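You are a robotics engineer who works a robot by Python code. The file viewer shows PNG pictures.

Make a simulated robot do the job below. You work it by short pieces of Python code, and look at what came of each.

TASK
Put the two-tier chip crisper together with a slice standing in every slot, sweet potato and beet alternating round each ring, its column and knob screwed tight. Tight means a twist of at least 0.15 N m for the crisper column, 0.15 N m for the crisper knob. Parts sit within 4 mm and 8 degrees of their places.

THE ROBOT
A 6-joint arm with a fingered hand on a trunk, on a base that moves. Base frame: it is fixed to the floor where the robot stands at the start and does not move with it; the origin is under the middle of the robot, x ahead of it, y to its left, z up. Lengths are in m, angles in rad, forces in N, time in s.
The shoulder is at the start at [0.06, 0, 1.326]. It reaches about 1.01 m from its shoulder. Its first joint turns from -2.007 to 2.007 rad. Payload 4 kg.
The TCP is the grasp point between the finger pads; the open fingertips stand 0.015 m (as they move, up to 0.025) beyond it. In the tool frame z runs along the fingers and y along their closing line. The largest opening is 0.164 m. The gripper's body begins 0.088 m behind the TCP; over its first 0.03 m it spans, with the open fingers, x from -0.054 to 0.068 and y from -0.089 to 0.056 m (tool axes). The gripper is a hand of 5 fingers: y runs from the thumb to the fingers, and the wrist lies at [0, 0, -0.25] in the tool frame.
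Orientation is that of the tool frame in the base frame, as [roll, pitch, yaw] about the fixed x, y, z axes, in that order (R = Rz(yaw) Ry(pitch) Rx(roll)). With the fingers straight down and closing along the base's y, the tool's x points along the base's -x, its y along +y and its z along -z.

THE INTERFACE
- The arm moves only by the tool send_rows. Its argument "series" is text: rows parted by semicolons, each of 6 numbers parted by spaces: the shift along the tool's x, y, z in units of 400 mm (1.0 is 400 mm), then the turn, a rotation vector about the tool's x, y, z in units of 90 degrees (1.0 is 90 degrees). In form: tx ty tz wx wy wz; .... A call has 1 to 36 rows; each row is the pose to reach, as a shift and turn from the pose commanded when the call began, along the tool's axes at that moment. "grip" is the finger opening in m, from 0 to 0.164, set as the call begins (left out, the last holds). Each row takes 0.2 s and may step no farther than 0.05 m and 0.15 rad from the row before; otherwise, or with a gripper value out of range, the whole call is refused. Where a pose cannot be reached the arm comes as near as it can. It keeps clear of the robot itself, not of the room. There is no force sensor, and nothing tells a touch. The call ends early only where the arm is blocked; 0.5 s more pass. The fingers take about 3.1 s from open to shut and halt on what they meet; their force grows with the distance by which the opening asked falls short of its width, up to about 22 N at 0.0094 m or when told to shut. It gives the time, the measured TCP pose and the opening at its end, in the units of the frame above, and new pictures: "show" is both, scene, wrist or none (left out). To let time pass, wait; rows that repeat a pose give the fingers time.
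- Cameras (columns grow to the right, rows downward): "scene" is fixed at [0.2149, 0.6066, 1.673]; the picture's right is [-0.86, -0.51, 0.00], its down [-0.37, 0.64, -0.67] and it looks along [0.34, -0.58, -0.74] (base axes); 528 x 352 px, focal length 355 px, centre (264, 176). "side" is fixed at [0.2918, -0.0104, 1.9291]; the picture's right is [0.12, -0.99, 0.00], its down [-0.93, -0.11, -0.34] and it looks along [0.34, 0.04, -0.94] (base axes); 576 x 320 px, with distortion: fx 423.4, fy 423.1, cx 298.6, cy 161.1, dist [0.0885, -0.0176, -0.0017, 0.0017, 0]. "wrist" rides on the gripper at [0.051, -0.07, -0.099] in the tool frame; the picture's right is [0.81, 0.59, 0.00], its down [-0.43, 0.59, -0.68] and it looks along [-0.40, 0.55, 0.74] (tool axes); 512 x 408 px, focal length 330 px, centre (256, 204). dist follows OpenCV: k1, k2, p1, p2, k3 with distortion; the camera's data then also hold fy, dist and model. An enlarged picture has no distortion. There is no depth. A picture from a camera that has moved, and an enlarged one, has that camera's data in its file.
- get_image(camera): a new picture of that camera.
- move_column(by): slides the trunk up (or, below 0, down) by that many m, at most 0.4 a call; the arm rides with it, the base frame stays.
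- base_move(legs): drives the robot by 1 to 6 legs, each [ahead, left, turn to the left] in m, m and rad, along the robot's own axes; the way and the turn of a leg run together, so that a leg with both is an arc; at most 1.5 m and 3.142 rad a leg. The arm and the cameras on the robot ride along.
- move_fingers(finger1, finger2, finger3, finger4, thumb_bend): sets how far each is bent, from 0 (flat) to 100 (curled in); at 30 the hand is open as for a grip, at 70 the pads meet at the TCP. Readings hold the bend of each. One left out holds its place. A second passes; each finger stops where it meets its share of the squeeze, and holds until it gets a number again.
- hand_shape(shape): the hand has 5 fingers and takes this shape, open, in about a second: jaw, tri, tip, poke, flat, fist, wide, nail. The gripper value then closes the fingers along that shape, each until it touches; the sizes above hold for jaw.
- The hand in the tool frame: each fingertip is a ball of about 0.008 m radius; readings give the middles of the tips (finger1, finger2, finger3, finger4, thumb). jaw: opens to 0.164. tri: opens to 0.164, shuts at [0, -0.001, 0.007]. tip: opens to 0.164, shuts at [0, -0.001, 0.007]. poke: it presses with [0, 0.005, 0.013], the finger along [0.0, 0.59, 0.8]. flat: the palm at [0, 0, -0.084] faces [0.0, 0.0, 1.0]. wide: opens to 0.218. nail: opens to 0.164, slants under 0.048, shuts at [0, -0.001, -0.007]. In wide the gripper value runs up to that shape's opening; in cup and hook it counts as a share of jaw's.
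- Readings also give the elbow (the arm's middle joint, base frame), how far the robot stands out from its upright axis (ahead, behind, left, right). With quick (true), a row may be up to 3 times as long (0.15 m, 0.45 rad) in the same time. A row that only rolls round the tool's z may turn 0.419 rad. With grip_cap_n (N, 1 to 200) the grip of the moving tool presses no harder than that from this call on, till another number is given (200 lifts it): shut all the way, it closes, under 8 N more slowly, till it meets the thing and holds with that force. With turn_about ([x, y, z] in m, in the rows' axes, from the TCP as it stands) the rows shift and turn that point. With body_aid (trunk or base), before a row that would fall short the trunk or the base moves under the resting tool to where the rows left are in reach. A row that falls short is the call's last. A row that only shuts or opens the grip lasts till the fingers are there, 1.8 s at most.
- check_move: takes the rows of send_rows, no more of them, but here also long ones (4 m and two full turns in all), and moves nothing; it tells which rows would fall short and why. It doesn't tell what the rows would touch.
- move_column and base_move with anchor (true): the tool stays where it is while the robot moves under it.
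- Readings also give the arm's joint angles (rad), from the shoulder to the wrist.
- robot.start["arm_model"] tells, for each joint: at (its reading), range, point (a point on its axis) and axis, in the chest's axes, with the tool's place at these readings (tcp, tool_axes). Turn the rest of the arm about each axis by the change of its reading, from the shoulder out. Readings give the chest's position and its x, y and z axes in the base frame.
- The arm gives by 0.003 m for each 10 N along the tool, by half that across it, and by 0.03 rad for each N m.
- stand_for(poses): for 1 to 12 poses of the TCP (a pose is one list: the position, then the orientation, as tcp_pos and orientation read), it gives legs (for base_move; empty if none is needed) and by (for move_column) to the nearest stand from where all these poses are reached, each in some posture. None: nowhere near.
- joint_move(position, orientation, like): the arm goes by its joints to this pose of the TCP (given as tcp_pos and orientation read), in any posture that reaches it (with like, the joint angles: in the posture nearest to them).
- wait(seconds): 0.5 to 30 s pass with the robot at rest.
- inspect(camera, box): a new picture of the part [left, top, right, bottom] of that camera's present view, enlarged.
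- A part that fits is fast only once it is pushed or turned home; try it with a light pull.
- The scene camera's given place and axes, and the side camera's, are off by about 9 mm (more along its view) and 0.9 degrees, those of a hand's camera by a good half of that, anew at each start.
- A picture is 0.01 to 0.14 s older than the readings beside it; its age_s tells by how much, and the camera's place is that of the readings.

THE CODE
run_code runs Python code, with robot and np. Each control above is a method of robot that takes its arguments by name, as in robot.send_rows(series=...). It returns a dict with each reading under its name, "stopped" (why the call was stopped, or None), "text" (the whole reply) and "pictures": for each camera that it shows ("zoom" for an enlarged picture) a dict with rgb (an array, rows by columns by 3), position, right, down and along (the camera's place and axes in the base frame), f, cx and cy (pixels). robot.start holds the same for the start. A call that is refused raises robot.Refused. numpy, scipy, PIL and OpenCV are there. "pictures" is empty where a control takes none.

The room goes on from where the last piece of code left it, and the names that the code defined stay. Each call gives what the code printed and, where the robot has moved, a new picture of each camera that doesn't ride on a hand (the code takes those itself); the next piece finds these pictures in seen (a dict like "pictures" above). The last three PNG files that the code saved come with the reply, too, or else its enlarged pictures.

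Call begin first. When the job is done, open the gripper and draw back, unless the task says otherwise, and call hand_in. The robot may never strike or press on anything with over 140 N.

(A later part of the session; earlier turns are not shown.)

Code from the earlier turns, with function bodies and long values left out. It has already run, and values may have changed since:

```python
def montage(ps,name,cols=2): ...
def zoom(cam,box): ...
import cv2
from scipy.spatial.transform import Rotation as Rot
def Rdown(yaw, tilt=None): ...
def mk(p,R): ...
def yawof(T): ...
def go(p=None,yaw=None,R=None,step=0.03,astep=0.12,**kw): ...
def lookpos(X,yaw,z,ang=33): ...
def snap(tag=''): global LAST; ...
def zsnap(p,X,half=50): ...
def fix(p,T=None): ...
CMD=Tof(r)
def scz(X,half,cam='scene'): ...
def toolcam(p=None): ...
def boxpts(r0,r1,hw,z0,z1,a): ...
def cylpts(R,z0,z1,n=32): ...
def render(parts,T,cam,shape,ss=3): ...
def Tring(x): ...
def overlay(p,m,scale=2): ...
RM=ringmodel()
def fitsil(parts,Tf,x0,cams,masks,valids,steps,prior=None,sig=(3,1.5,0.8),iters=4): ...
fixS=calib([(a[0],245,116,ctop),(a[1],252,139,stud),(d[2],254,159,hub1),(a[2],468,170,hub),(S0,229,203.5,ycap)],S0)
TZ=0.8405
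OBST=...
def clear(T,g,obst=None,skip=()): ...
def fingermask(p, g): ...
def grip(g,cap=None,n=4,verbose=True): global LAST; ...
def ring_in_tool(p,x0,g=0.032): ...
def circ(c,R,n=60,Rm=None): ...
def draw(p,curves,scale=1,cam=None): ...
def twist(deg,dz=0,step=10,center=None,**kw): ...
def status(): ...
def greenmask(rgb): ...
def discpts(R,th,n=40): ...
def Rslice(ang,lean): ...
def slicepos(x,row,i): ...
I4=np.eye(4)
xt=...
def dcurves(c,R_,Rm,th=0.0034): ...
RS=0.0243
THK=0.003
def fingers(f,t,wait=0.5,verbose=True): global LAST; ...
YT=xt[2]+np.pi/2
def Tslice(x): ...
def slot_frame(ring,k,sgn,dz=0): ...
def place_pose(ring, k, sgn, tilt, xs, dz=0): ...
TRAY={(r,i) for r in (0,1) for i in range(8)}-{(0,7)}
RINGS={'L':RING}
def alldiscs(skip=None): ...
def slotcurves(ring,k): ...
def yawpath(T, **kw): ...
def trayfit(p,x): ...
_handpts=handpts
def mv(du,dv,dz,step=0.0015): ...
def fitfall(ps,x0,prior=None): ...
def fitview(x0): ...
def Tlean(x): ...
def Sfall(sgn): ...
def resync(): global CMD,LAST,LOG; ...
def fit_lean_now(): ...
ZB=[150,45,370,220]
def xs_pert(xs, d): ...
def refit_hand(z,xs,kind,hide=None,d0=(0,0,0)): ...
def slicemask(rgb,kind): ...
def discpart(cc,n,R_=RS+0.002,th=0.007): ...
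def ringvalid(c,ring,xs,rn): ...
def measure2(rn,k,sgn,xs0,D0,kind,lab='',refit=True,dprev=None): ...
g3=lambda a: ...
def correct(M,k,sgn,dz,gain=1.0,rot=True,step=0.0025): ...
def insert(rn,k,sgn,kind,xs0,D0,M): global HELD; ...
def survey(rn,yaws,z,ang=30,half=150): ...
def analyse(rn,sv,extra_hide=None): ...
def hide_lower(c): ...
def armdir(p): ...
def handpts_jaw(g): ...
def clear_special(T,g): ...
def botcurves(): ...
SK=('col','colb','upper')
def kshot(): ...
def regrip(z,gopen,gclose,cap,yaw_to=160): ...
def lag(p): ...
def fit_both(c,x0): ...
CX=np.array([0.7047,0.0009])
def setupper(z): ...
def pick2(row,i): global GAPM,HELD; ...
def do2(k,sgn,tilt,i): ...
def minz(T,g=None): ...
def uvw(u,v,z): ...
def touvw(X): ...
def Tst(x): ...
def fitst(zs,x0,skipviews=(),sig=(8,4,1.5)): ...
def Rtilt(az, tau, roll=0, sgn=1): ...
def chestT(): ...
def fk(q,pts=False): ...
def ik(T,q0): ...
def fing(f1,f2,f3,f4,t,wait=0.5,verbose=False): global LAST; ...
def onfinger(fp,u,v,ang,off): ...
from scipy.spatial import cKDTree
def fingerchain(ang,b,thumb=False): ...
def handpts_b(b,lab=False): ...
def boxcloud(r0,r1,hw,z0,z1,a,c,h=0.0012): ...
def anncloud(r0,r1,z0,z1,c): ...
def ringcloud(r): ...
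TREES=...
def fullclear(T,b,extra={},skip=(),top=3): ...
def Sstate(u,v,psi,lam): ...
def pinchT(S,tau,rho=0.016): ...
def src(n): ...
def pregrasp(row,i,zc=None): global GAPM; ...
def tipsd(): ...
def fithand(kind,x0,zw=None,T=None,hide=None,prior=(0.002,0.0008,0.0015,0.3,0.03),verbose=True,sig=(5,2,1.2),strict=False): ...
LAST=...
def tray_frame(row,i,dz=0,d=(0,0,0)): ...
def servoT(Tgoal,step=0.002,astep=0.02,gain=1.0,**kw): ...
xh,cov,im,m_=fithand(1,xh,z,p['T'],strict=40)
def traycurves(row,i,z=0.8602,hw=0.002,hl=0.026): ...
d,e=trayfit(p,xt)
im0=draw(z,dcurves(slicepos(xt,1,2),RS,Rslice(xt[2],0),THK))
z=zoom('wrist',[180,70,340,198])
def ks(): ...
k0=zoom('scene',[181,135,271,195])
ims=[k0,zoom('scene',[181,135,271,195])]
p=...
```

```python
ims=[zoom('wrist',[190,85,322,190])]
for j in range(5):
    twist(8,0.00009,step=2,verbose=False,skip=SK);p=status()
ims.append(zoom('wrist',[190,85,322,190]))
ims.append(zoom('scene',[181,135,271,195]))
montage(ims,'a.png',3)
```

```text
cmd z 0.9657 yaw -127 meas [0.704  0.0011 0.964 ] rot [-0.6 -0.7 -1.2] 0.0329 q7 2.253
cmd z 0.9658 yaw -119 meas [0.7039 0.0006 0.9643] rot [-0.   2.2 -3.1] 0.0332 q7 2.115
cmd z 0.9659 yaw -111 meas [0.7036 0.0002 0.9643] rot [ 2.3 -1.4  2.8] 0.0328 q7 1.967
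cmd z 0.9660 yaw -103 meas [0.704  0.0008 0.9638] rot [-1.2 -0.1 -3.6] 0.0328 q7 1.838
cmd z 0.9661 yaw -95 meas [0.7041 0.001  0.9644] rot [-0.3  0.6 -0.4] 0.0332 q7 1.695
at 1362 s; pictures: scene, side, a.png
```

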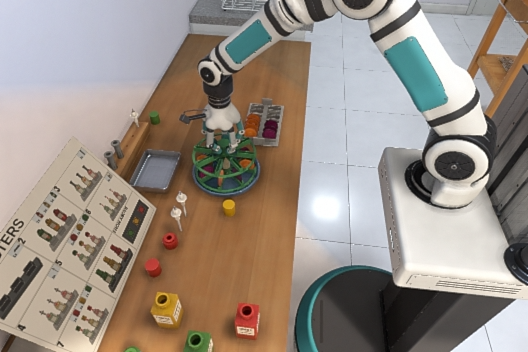

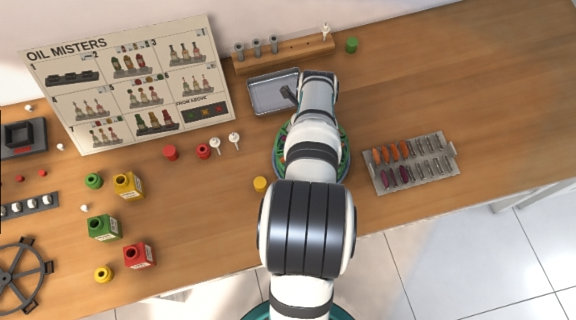

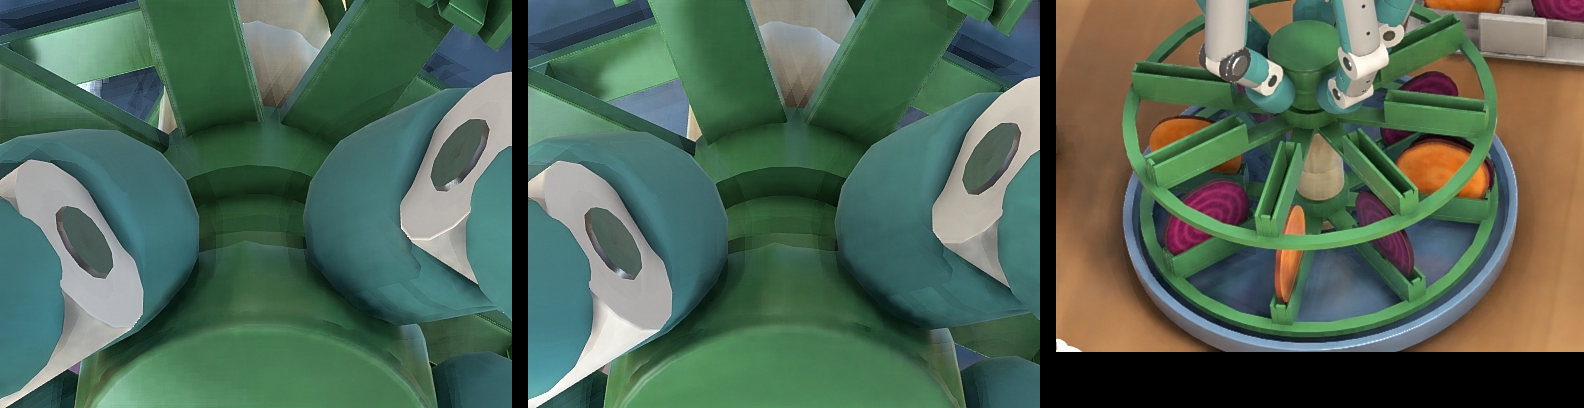

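```python
PITCH=0.0042;UNS=55
twist(255,255/360*PITCH+0.0003,step=8,verbose=False,skip=SK);UNS+=255;p=status();ims=[zoom('scene',[181,125,271,185])]
def regrip_ccw(z,yaw_to=-160):
    grip(0.050,n=5,verbose=False)
    cur=np.degrees(yawof(CMD));d=-((cur-yaw_to)%360)
    twist(d,z-CMD[2,3],step=20,verbose=False,skip=SK)
    grip(0.024,14,n=8,verbose=False)
for s_ in range(2):
    regrip_ccw(0.9655+UNS/360*PITCH)
    twist(320,320/360*PITCH+0.0003,step=8,verbose=False,skip=SK);UNS+=320;p=status();ims.append(zoom('scene',[181,125,271,185]))
print(UNS);montage(ims,'a.png',3)
```

```text
cmd z 0.9694 yaw 160 meas [0.7044 0.0004 0.9674] rot [ 1.5  3.4 -0. ] 0.0332 q7 -2.759
cmd z 0.9732 yaw 160 meas [0.7041 0.001  0.9708] rot [ 0.8 -0.9 -1.5] 0.0379 q7 -2.758
cmd z 0.9769 yaw 160 meas [0.7033 0.0012 0.9743] rot [ 0.3 -0.2 -2.6] 0.0344 q7 -2.756
950
at 1408 s; pictures: scene, side, a.png
```

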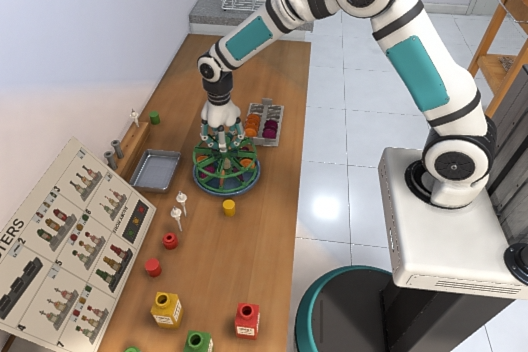

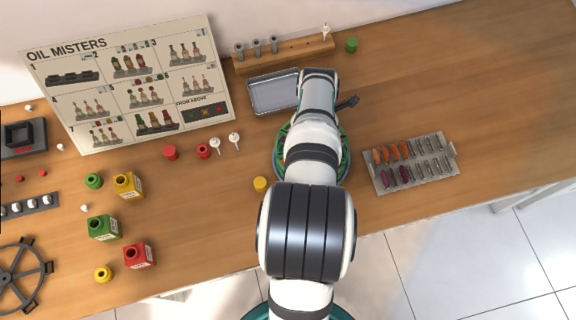

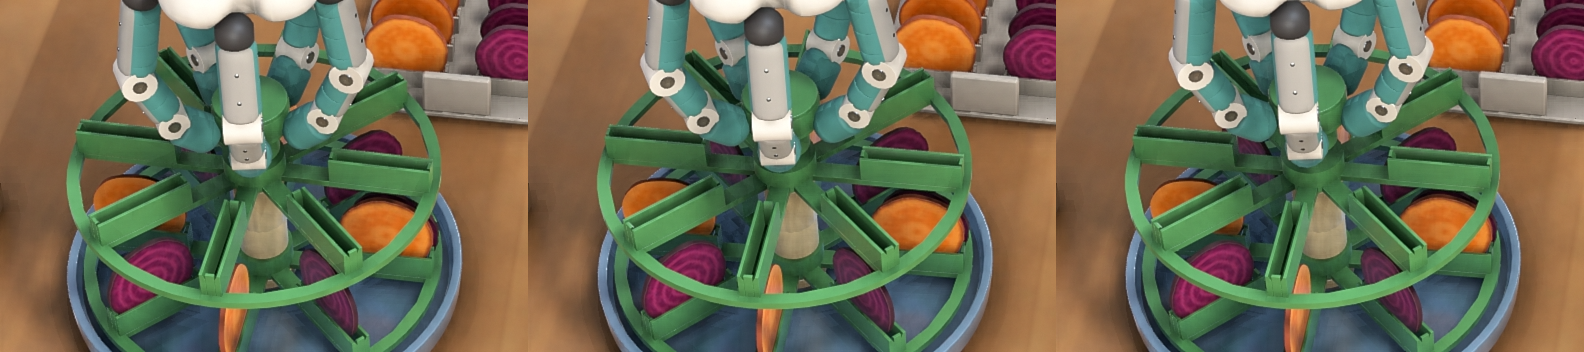

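```python
regrip_ccw(0.9655+UNS/360*PITCH-0.0005)
twist(320,320/360*PITCH+0.0005,step=8,verbose=False,skip=SK);UNS+=320;p=status();ims=[zoom('scene',[181,125,271,185])];ws=[zoom('wrist',[190,85,322,190])]
go(CMD[:3,3]+[0,0,0.003],step=0.001,skip=SK,verbose=False);p=status();ims.append(zoom('scene',[181,125,271,185]));ws.append(zoom('wrist',[190,85,322,190]))
montage(ims+ws,'a.png',2)
```

```text
cmd z 0.9803 yaw 160 meas [0.7031 0.0012 0.9788] rot [-0.6 -1.3 -1.4] 0.0329 q7 -2.756
cmd z 0.9833 yaw 160 meas [0.7035 0.0002 0.9815] rot [-0.5 -1.1 -1.5] 0.0328 q7 -2.756
at 1429 s; pictures: scene, side, a.png
```

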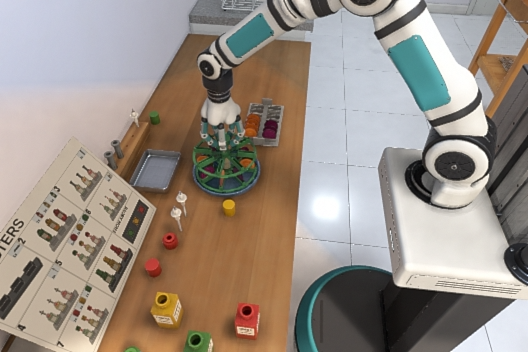

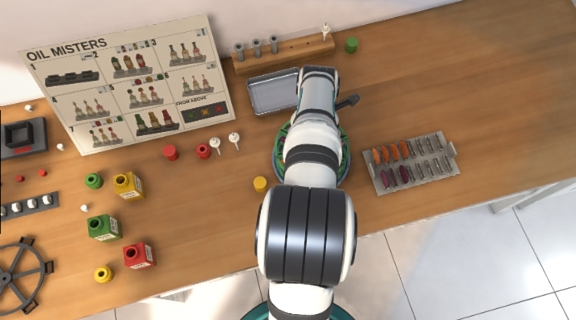

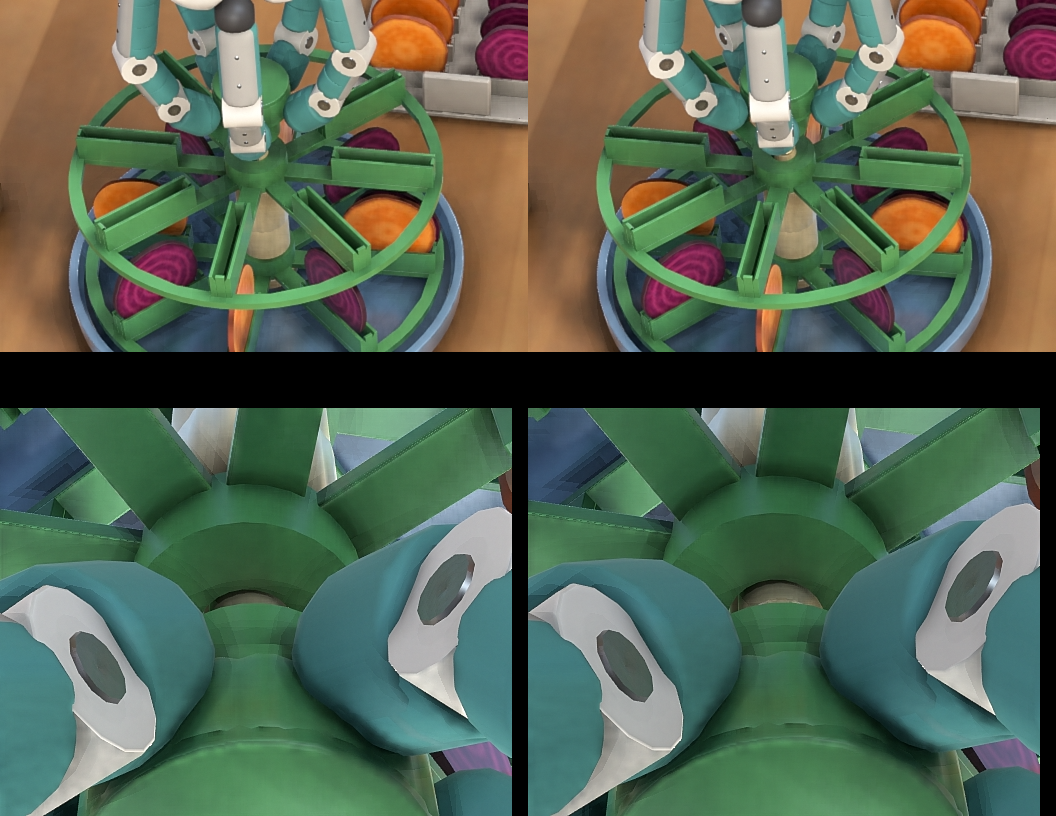

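```python
KP=np.array([0.505,0.085]);print(ik(mk([*KP,0.87],Rdown(np.radians(120))),LAST['joint angles']),ik(mk([*KP,1.02],Rdown(np.radians(120))),LAST['joint angles']))
go(CMD[:3,3]+[0,0,0.035],step=0.005,skip=SK,verbose=False)
GAPM=0.036
yawpath(mk([*KP,1.02],Rdown(np.radians(120))),skip=('col','upper'))
go([*KP,0.90],step=0.015,verbose=False)
p=status();KT=[circ([0,0,-0.002],0.019),circ([0,0,0.013],0.0193),circ([0,0,0.029],0.012)]
z=zoom('wrist',[190,85,322,190]);s=scz(np.r_[KP,0.88],30)
kb=(p['T']@[0,0,0.029,1])[:3];print(kb)
montage([draw(z,KT,1,toolcam(z)),draw(s,[circ(kb,0.012),circ([*KP,TZ],0.012)],1,fixS(s))],'a.png',2)
```

```text
(array([ 0.1421,  0.5343,  0.    ,  2.2789,  0.0018,  0.3272, -1.8219]), np.float64(2.12203311423632e-15), 0.2866829207231274) (array([ 0.1423,  0.1364,  0.    ,  2.293 ,  0.0008,  0.7111, -1.821 ]), np.float64(1.0004754953145553e-08), 0.27264252030161895)
at [0.5043 0.0851 1.0181] yaw 120.0 res mm [-0.7  0.1 -1.9] mrad [-4.  -2.3 -3. ] gap 0.0321 q [0.138, 0.131, 0.0, 2.302, -0.003, 0.705, -1.81]
cmd z 0.9000 yaw 120 meas [0.5048 0.0867 0.8996] rot [-1.7 -1.3 -2.5] 0.0323 q7 -1.808
[0.5048 0.0867 0.8706]
at 1436 s; pictures: scene, side, a.png
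```

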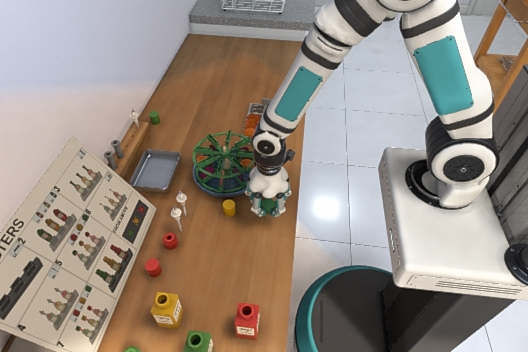

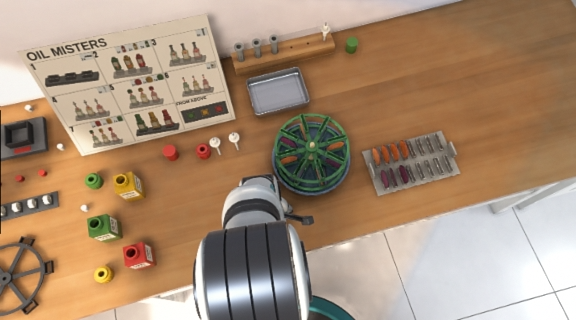

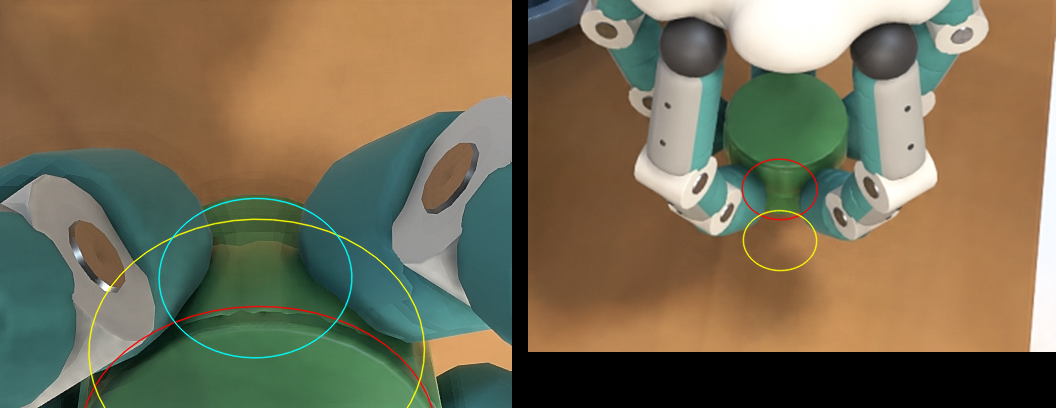

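```python
go([*KP,0.876],step=0.005,verbose=False);go([*KP,0.8693],step=0.0015,verbose=False);p=status()
grip(0.050,n=6);GAPM=0.05
go([*KP,0.93],step=0.008,verbose=False);go([*KP,1.03],step=0.025,verbose=False)
OBST['knob']=(KP[0],KP[1],0.0195,0.872)
robot.hand_shape(shape='tri');robot.send_rows(series='0 0 0 0 0 0',grip=0.14,grip_cap_n=200);LAST=robot.wait(seconds=3);GAPM=0.14;handpts=_handpts
OBST['col']=(CX[0],CX[1],0.014,0.952);setupper(0.942)
CENTRE=[cylpts(0.015,0.868,0.920)+np.r_[CX,0],cylpts(0.008,0.93,0.954)+np.r_[CX,0]]
svU=survey('U',[90,0,-80],1.06)
ims=[];XB=[]
for p,zz in svU:
    c=fix(zz);x=fit_both(c,[0.7035,0.0006,0.9247,0.34,0.7035,0.001,0.39]);print(x);XB.append(x)
    ims.append(overlay(c,np.maximum(render(RM,Tring(x[:4]),c,(408,512)),render(RM,Tring([x[4],x[5],x[2]-0.0656,x[6]]),c,(408,512))),1))
montage(ims+[scz(np.r_[KP,0.86],30)],'a.png',2)
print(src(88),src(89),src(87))
```

```text
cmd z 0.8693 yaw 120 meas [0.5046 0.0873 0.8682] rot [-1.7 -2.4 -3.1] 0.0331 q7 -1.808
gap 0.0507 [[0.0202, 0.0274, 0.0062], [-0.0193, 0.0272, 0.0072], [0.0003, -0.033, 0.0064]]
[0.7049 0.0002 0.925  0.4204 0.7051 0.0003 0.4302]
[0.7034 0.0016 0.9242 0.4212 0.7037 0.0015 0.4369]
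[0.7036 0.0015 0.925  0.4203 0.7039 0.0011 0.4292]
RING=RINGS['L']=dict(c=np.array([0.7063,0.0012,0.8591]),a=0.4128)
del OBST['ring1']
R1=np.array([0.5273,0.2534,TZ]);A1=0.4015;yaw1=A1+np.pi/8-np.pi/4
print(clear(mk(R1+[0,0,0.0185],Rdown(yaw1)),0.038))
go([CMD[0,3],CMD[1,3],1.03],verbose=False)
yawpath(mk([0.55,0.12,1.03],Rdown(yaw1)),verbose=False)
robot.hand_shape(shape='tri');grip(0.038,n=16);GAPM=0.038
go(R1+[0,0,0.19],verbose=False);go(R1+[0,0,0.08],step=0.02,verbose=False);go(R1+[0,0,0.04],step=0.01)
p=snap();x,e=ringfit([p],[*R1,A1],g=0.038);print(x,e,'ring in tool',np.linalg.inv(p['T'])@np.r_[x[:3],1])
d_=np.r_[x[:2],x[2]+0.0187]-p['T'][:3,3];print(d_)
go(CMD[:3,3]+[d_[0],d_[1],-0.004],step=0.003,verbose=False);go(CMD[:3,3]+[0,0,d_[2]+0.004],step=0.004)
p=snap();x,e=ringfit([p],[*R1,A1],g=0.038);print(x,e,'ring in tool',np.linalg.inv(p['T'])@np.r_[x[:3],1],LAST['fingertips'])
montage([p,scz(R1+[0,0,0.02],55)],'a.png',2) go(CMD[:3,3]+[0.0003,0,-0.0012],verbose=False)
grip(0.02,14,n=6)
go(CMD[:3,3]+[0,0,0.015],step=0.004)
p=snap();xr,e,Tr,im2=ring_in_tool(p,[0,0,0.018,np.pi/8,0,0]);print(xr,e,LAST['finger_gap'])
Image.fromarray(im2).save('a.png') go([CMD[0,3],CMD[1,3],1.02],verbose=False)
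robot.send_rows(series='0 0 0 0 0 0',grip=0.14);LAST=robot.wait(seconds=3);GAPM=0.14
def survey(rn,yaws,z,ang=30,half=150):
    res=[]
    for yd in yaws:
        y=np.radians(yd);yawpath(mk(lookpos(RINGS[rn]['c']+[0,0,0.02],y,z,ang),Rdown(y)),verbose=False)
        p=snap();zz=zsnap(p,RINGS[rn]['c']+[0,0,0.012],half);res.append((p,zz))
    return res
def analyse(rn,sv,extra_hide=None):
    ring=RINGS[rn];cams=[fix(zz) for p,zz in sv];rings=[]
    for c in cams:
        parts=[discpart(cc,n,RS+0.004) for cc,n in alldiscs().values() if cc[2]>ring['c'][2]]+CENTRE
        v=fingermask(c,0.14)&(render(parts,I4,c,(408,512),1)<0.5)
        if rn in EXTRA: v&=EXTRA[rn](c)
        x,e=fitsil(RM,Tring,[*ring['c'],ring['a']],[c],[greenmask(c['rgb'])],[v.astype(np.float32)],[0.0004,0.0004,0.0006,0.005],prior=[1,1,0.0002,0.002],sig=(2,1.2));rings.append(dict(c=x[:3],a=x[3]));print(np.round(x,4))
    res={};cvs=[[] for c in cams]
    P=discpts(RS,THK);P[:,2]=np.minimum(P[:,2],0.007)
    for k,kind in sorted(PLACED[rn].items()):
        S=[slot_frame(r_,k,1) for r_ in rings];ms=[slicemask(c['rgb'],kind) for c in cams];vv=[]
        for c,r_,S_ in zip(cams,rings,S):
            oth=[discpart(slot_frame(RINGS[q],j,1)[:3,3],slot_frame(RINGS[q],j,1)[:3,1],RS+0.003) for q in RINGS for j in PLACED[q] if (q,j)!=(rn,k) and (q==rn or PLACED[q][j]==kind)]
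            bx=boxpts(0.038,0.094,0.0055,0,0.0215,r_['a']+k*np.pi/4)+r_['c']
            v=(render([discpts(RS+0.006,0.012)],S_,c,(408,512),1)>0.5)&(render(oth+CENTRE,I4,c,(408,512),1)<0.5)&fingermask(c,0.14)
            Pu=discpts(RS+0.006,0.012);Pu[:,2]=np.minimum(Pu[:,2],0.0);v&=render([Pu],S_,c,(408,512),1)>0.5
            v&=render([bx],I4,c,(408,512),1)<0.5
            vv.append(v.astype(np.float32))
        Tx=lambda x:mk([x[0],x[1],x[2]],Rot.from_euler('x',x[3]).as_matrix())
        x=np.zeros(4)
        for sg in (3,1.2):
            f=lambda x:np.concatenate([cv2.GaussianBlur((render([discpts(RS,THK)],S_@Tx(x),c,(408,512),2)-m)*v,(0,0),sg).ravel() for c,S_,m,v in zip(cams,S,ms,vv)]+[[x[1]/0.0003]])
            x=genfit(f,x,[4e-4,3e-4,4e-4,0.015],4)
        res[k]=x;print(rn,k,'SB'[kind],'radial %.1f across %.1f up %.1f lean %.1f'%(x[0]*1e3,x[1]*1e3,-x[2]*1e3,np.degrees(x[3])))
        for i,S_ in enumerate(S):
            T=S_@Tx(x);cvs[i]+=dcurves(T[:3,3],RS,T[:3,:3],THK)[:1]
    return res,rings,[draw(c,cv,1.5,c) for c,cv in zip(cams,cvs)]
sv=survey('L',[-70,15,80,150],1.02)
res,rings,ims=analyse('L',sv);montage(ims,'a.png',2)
at 1461 s; pictures: scene, side, a.png
```

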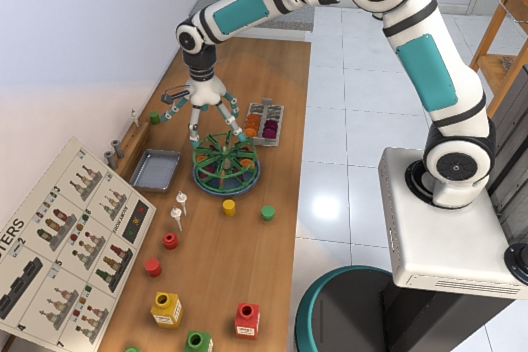

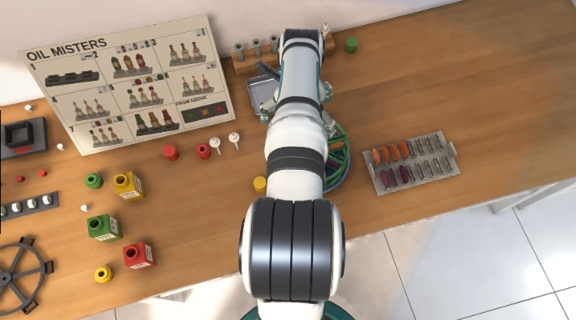

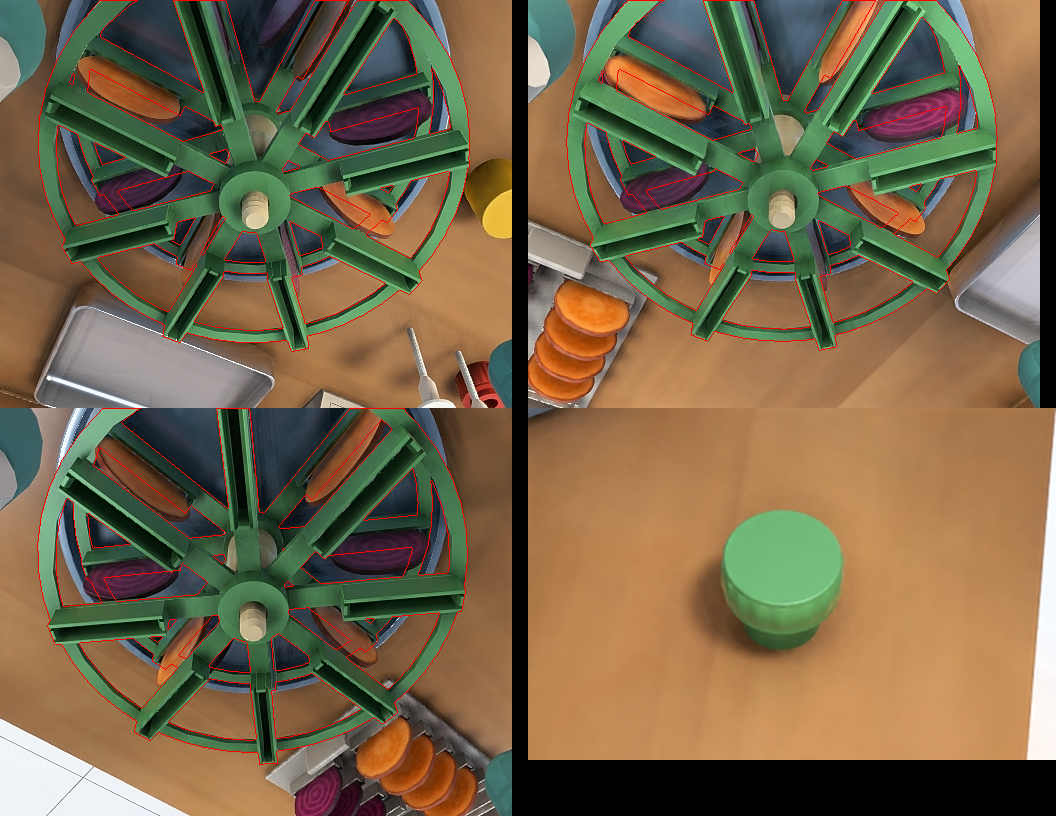

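```python
CX=np.array([0.7040,0.0011]);RINGS['U']=dict(c=np.r_[CX,0.9247],a=0.4206);RINGS['L']=dict(c=np.r_[CX[0]+0.0002,CX[1]-0.0001,0.8591],a=0.431)
OBST['col']=(CX[0],CX[1],0.014,0.952);OBST['colb']=(CX[0],CX[1],0.0135,0.9215);OBST['upper']=(CX[0],CX[1],0.097,0.942)
yaw1=RINGS['U']['a']-np.pi/8
yawpath(mk([*CX,1.05],Rdown(yaw1)),verbose=False)
grip(0.038,n=16);GAPM=0.038;print(LAST['fingertips'])
go([*CX,0.99],step=0.015,skip=SK,verbose=False);go([*CX,0.965],step=0.008,skip=SK,verbose=False)
def ringfit_top(p,x0,g):
    c=fix(p);v=fingermask(c,g)&hide_lower(c)&(render([cylpts(0.008,0.93,0.954)+np.r_[CX,0]],I4,c,(408,512),1)<0.5)
    x,e=fitsil(RM,Tring,x0,[c],[greenmask(c['rgb'])],[v.astype(np.float32)],[0.0004,0.0004,0.0006,0.005],prior=[1,1,0.0003,0.003],sig=(3,1.2))
    return x,e,overlay(c,render(RM,Tring(x),c,(408,512)),1)
p=snap();x,e,im=ringfit_top(p,[*RINGS['U']['c'],RINGS['U']['a']],0.038);print(x,e,'ring in tool',(np.linalg.inv(p['T'])@np.r_[x[:3],1])[:3]*1e3)
z=zoom('wrist',[190,85,330,197]);z['T']=p['T']
montage([im,draw(z,[circ([*x[:2],0.9367],0.016),circ([*x[:2],0.952],0.005)])],'a.png',2)
```

```text
gap 0.0374 [[0.0158, 0.0209, 0.0058], [-0.0168, 0.0214, 0.0074], [0.0002, -0.0273, 0.0071]]
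[[0.1137, -0.0374, -0.0108], [0.0158, 0.0209, 0.0058], [-0.0168, 0.0214, 0.0074], [-0.1132, -0.0361, -0.0111], [0.0002, -0.0273, 0.0071]]
[0.7039 0.0008 0.9236 0.4215] 1134.83056640625 ring in tool [-0.8238  0.0241 39.1853]
at 1473 s; pictures: scene, side, a.png
```

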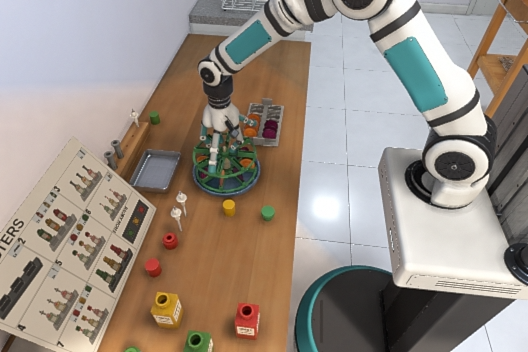

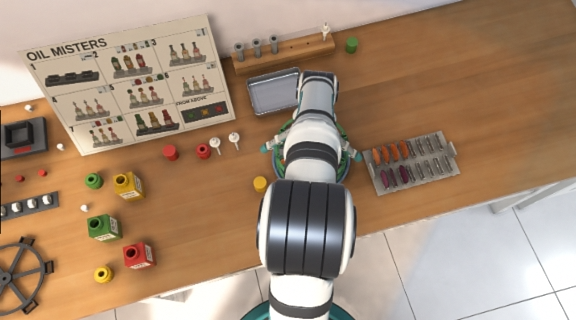

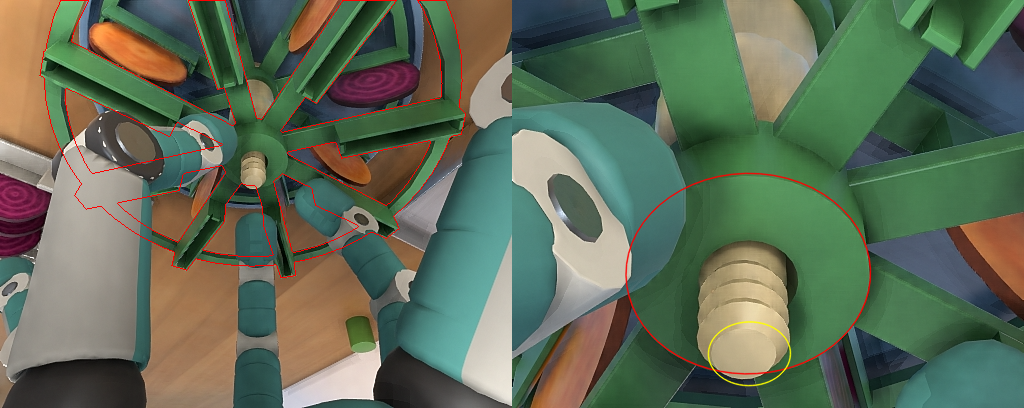

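```python
go(CMD[:3,3]+CMD[:3,:3]@np.array([-0.0006,0,0])+[0,0,-0.016],step=0.004,skip=SK,verbose=False,margin=0.0)
go(CMD[:3,3]+[0,0,-0.0055],step=0.002,skip=SK,verbose=False,margin=0.0)
p=status();x,e,im=ringfit_top(p,[*RINGS['U']['c'],RINGS['U']['a']],0.038);print('ring in tool',(np.linalg.inv(p['T'])@np.r_[x[:3],1])[:3]*1e3)
grip(0.02,14,n=6);print(LAST['bend'],LAST['fingertips'])
go(CMD[:3,3]+[0,0,0.006],step=0.0015,skip=SK,verbose=False,margin=0.0)
p=status();s=zoom('scene',[181,125,271,185])
montage([im,p,s],'a.png',3)
```

```text
cmd z 0.9435 yaw 2 meas [ 0.704  -0.0004  0.9421] rot [ 3.5  1.1 -0.1] 0.0384 q7 0.0
ring in tool [ 0.3227 -0.7613 16.864 ]
gap 0.028 [[0.0127, 0.0169, 0.0066], [-0.0115, 0.0173, 0.0069], [0.0005, -0.0229, 0.0061]]
[23.0, 64.0, 64.0, 24.0, 63.0] [[0.0924, -0.031, 0.0037], [0.0127, 0.0169, 0.0066], [-0.0115, 0.0173, 0.0069], [-0.0931, -0.0293, 0.0024], [0.0005, -0.0229, 0.0061]]
cmd z 0.9495 yaw 2 meas [0.7045 0.0007 0.9474] rot [3.6 2.3 0.4] 0.028 q7 0.002
at 1480 s; pictures: scene, side, a.png
```

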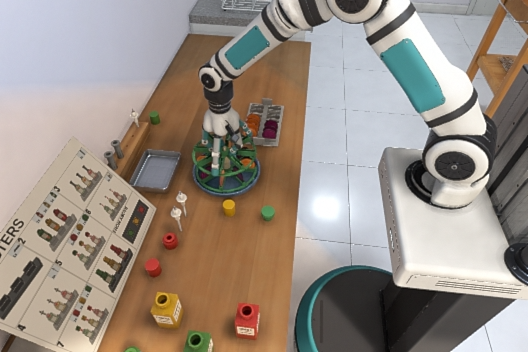

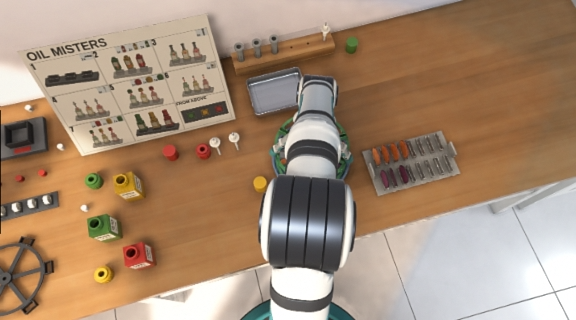

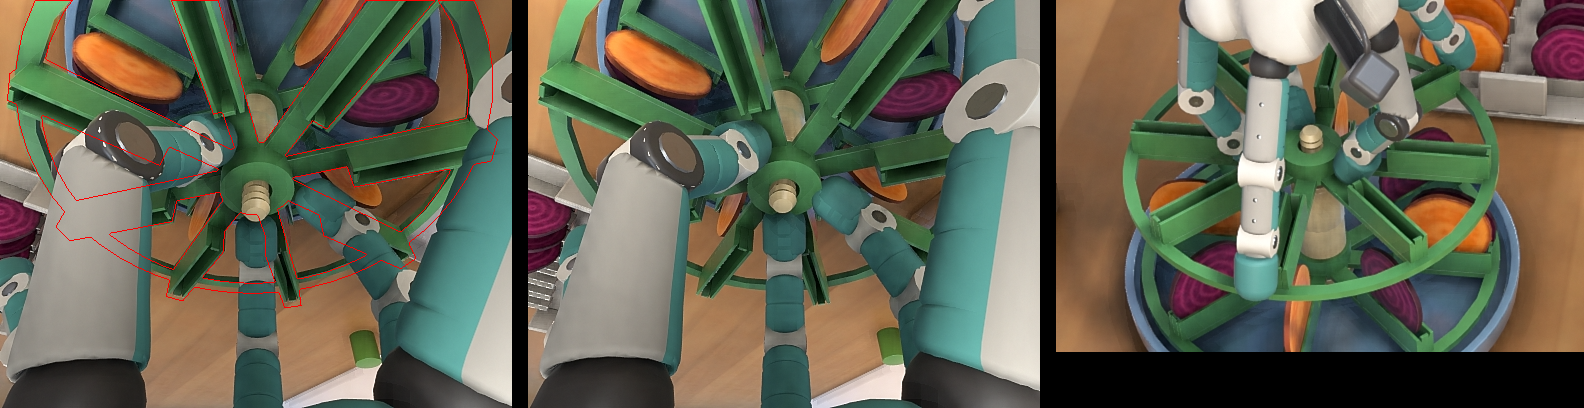

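```python
go(CMD[:3,3]+[0,0,0.03],step=0.003,skip=SK,verbose=False,margin=0.0)
go([CMD[0,3],CMD[1,3],1.005],step=0.008,skip=SK,verbose=False)
del OBST['upper']
go([0.60,0.10,1.005],step=0.015,verbose=False)
R1=np.array([0.5273,0.2500,TZ])
go([R1[0],R1[1],1.005],step=0.015,verbose=False)
go([R1[0],R1[1],0.90],step=0.012,verbose=False)
p=snap();xr,e,Tr,im2=ring_in_tool(p,[0,0,0.018,np.pi/8,0,0]);print(xr,e,LAST['finger_gap']);print(p['T']@Tr)
montage([im2,scz(R1+[0,0,0.03],70)],'a.png',2)
```

```text
[ 0.0005 -0.0002  0.0177  0.4086  0.0038  0.0133] 2577.677734375 0.028
[[ 0.4224  0.9064  0.0049  0.5269]
 [-0.9062  0.4224 -0.0159  0.2513]
 [-0.0165  0.0023  0.9999  0.8811]
 [ 0.      0.      0.      1.    ]]
at 1492 s; pictures: scene, side
```

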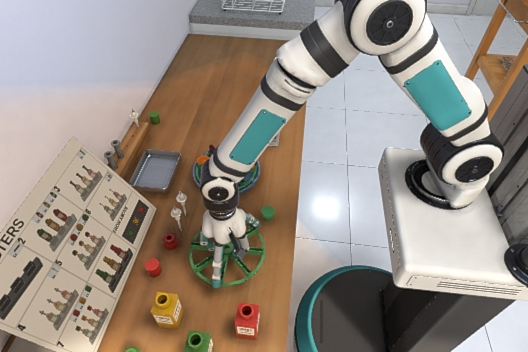

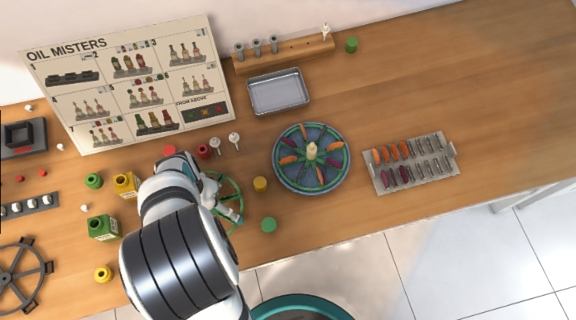

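```python
go(CMD[:3,3]+[0,0,-0.033],step=0.006,verbose=False);go(CMD[:3,3]+[0,0,-0.0075],step=0.0015,verbose=False);p=status()
grip(0.038,n=6)
go(CMD[:3,3]+[0,0,0.04],step=0.006,verbose=False);go([CMD[0,3],CMD[1,3],1.03],step=0.025,verbose=False)
OBST['ring1']=(0.5269,0.2513,0.097,0.859)
robot.send_rows(series='0 0 0 0 0 0',grip=0.14,grip_cap_n=200);LAST=robot.wait(seconds=2);GAPM=0.14
L=RINGS['L'];A4=L['a']+np.pi
U4=np.array([np.cos(A4),np.sin(A4),0]);V4=np.array([-np.sin(A4),np.cos(A4),0]);C0=np.array([L['c'][0],L['c'][1],0])
XF=uvw(0.068,0.015,0.877)
VS=[]
for yd,z_,an in ((58,1.0,30),(140,1.0,36),(-40,1.01,25),(-110,1.02,30)):
    y=np.radians(yd);T=mk(lookpos(XF,y,z_,an),Rdown(y));print(clear(T,0.14));yawpath(T,verbose=False);p=snap();VS.append((p,zsnap(p,XF,75)))
montage([v[1] for v in VS],'a.png',2)
```

```text
cmd z 0.8595 yaw 2 meas [0.5268 0.2502 0.8586] rot [-0.3  0.4  0.8] 0.0281 q7 0.576
gap 0.0381 [[0.0168, 0.022, 0.0071], [-0.0162, 0.0218, 0.0073], [-0.0004, -0.0268, 0.0064]]
('col', 0.0366)
('col', 0.0583)
('col', 0.0442)
('col', 0.0683)
at 1523 s; pictures: scene, side, a.png
```

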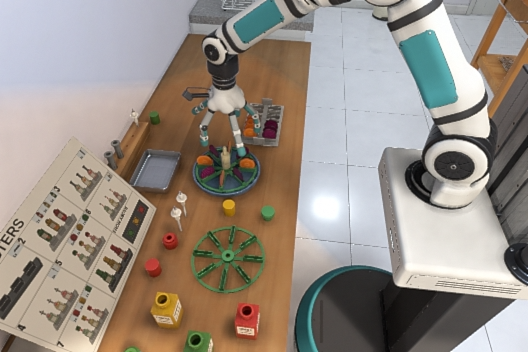

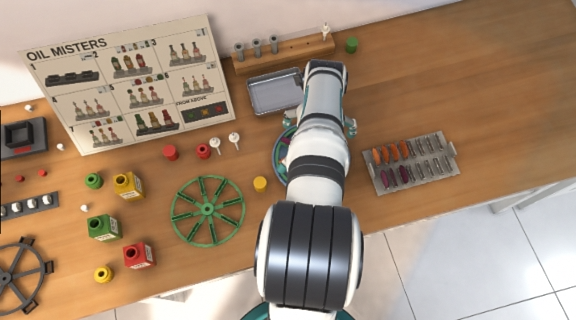

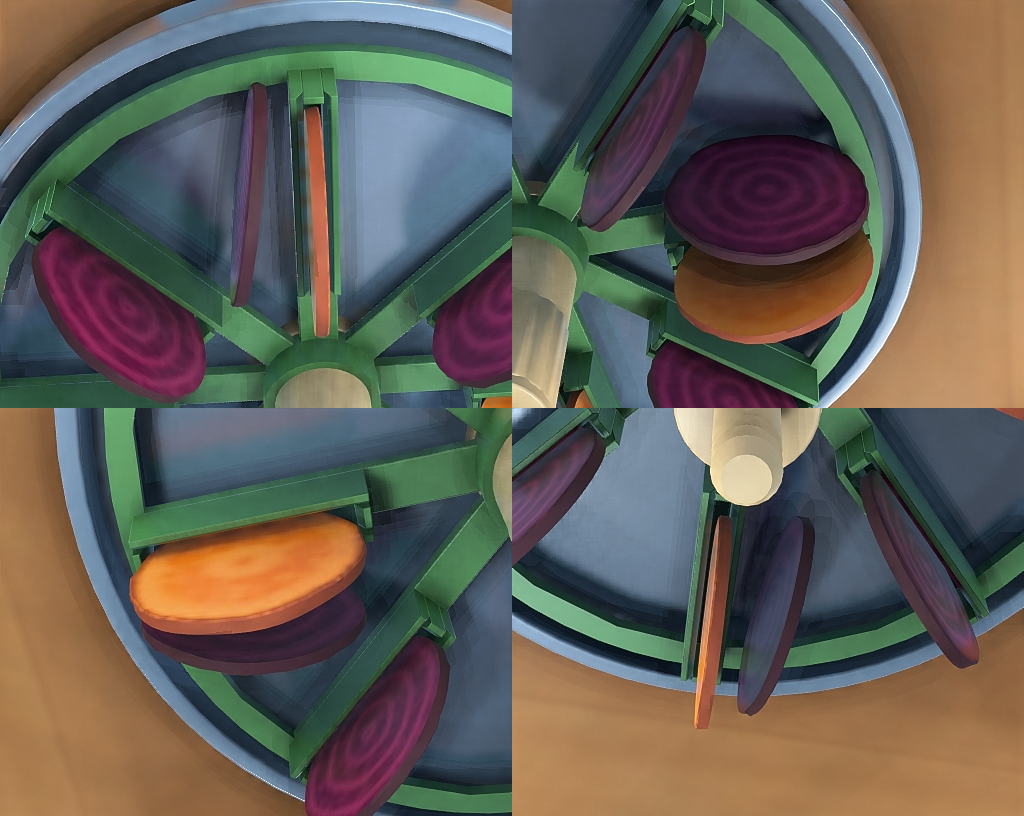

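```python
def ringcorr(p,zs=(),extra=[],g=0.14,fm=None,verbose=True):
    # fit the lower ring in a full picture; return the world shift that makes it land on its nominal place
    c=fix(p);parts=[discpart(cc,n,RS+0.004) for nm,(cc,n) in alldiscs().items() if nm[0]=='L']+CENTRE+extra
    v=(fingermask(c,g) if fm is None else fm)&(render(parts,I4,c,(408,512),1)<0.5)&(render([cylpts(0.104,0.85,0.88)+C0],I4,c,(408,512),1)>0.5)
    x,e=fitsil(RM,Tring,[*L['c'],L['a']],[c],[greenmask(c['rgb'])],[v.astype(np.float32)],[0.0004,0.0004,0.0006,0.005],prior=[1,1,0.0002,0.002],sig=(2,1.2))
    if verbose: print('ring',np.round(x,4),'e %.0f'%e)
    return x
SB=Tst([0.068,0.0155,0.8768,-0.12,0])
XR=[ringcorr(p,extra=[discpart(SB[:3,3],SB[:3,1],RS+0.004,0.012)]) for p,z in VS]
L['a']=float(np.mean([x[3] for x in XR]));L['c'][:2]=np.mean([x[:2] for x in XR],0);print(L)
A4=L['a']+np.pi;U4=np.array([np.cos(A4),np.sin(A4),0]);V4=np.array([-np.sin(A4),np.cos(A4),0]);C0=np.array([L['c'][0],L['c'][1],0])
def shifted(z,x):
    c=fix(z);Rz=Rot.from_euler('z',L['a']-x[3]).as_matrix();c=dict(c);c['position']=L['c']+Rz@(c['position']-x[:3])
    for k in ('right','down','along'): c[k]=Rz@c[k]
    c.pop('T');return c
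CB=[shifted(z,x) for (p,z),x in zip(VS,XR)]
def darkbeet(rgb):
    im=cv2.GaussianBlur(rgb.astype(np.float32),(0,0),0.8);r,g,b=im[...,0],im[...,1],im[...,2]
    return np.clip(((r-g)/(r+15)+0.03)/0.06,0,1)*np.clip(((b-g)/(r+15)+0.03)/0.05,0,1)
def fitB(cams,x0,occl=('L5','L3'),sig=(6,3,1.5),fms=None,prior=None):
    ms=[];va=[]
    for j,c in enumerate(cams):
        sh=c['rgb'].shape[:2];near=render([discpts(RS+0.007,0.02)],Tst(x0),c,sh,1)>0.5
        ad=alldiscs();oth=[discpart(*ad[nm],RS+0.002) for nm in occl if nm in ad]
        occ=render(oth,I4,c,sh,1)>0.5
        if (c['position']-C0)@V4<0: occ|=render([discpart(*ad['L4'],RS+0.002),boxpts(0.039,0.093,0.006,0,0.018,A4)+L['c']],I4,c,sh,1)>0.5
        if fms is not None and fms[j] is not None: occ|=~fms[j]
        ms.append(cv2.morphologyEx(darkbeet(c['rgb']),cv2.MORPH_CLOSE,np.ones((7,7))));va.append((near&~occ).astype(np.float32))
    x,e=fitsil([discpts(RS,THK)],Tst,x0,cams,ms,va,[4e-4]*3+[0.02]*2,sig=sig,iters=6,prior=prior)
    T=Tst(x);print('B u v z',np.round(x[:3]*1e3,1),'yaw %.1f lean %.1f'%(np.degrees(x[3]),np.degrees(x[4])),'e %.0f'%e,'top',touvw(T[:3,3]+T[:3,2]*RS),'bottom',touvw(T[:3,3]-T[:3,2]*RS))
    return x,[draw(c,dcurves(T[:3,3],RS,T[:3,:3],THK)+slotcurves(L,4),1,c) for c in cams],[np.repeat((255*(0.7*m+0.3)*v).astype(np.uint8)[...,None],3,2) for m,v in zip(ms,va)]
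xf,ims,mm=fitB(CB,[0.068,0.0155,0.8768,-0.12,0])
S4=slot_frame(L,4,1)
ims=[draw(dict(rgb=im),dcurves(S4[:3,3],RS,S4[:3,:3],THK),1,c) for im,c in zip(ims,CB)]
montage(ims,'a.png',2);montage(mm,'b.png',2)
```

```text
ring [0.7035 0.0002 0.859  0.4337] e 70
ring [ 0.7048 -0.      0.8591  0.4345] e 113
ring [0.7032 0.0017 0.8589 0.4363] e 92
ring [0.7039 0.0005 0.8591 0.436 ] e 135
{'c': array([0.7038, 0.0006, 0.8591]), 'a': 0.4351096490578136}
B u v z [ 68.7  16.1 877.1] yaw -9.5 lean -0.4 e 3120 top [ 68.6  16.  901.4] bottom [ 68.7  16.3 852.8]
at 1523 s; pictures: a.png, b.png
```

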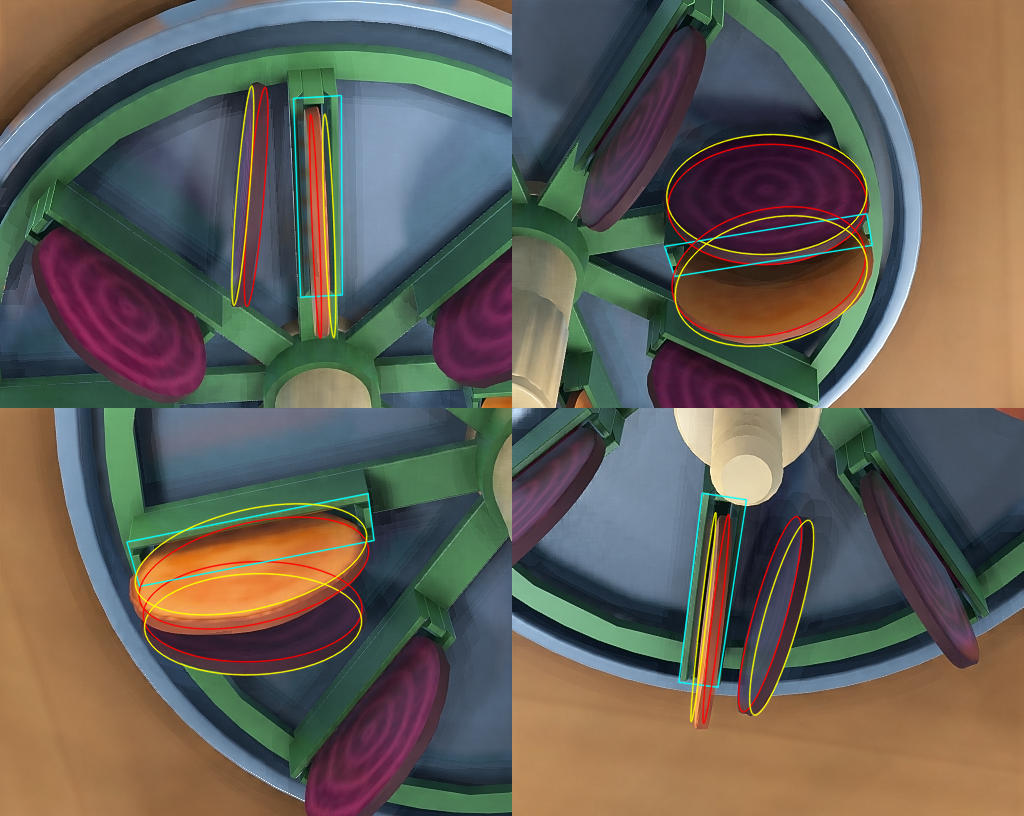

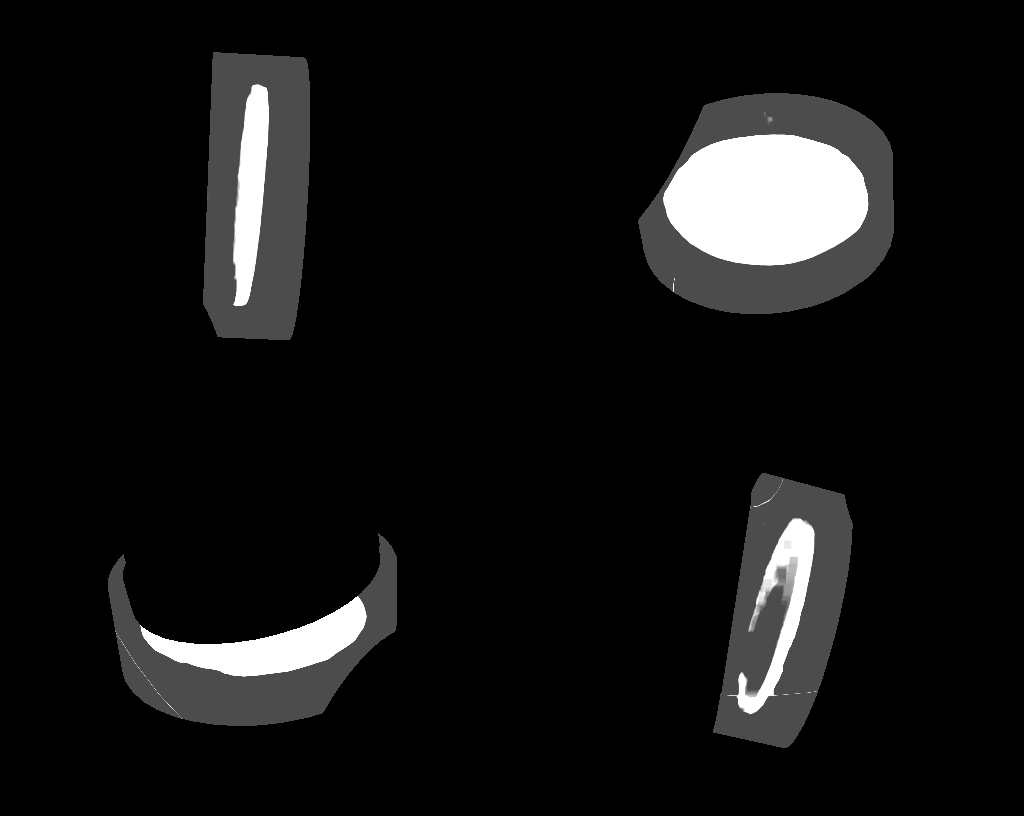

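```python
def rebuild_trees():
    global TREES
    TREES={'L':cKDTree(ringcloud(RINGS['L'])),'plate':cKDTree(anncloud(0.1,0.106,0.845,0.8584,C0)),
      'colm':cKDTree(np.vstack([anncloud(0.013,0.0135,z,z+0.006,C0) for z in np.arange(0.86,0.917,0.008)]+[anncloud(0.005,0.006,z,z+0.006,C0) for z in np.arange(0.92,0.947,0.008)]))}
rebuild_trees()
SB=Tst(xf);BD={'B':(SB[:3,3],SB[:3,1])}
XN=np.array([0,-0.0018,0.0212,0,0])
for sgn in (1,-1):
    for tl in (6,10,14):
        T=place_pose(L,5,sgn,np.radians(tl),XN)
        print(sgn,tl,'yaw %.0f'%np.degrees(yawof(T)),fullclear(T,[0,67.5,67.5,0,65],BD,skip=('L5',),top=2),fullclear(T,[27,69,69,27,69],BD,skip=('L5',),top=2),clear(T,0.014))
```

```text
1 6 yaw 160 [(4.6, 'B', 'f3.0'), (9.7, 't10', 'f1.0')] [(6.5, 'B', 'f3.0'), (8.5, 'colm', 'f4.1')] ('col', 0.0054)
1 10 yaw 160 [(2.9, 't10', 'f1.0'), (5.4, 'B', 'f3.0')] [(7.3, 'B', 'f3.0'), (8.7, 'colm', 'f4.1')] ('col', 0.0066)
1 14 yaw 160 [(-1.2, 't10', 'f1.0'), (6.2, 'B', 'f3.0')] [(8.1, 'B', 'f3.0'), (9.2, 'colm', 'f4.1')] ('col', 0.0084)
-1 6 yaw -20 [(8.6, 'B', 'f5.0'), (10.1, 'L6', 'f2.0')] [(8.5, 'colm', 'f1.1'), (8.9, 'L2', 'f1.0')] ('col', 0.0054)
-1 10 yaw -20 [(9.5, 'B', 'f5.0'), (11.7, 'L6', 'f2.0')] [(8.7, 'colm', 'f1.1'), (14.0, 'L2', 'f1.0')] ('col', 0.0066)
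-1 14 yaw -20 [(10.4, 'B', 'f5.0'), (13.3, 'L6', 'f2.0')] [(9.2, 'colm', 'f1.1'), (15.0, 'L', 'f3.0')] ('col', 0.0083)
at 1523 s; pictures: none, as the robot has not moved
```

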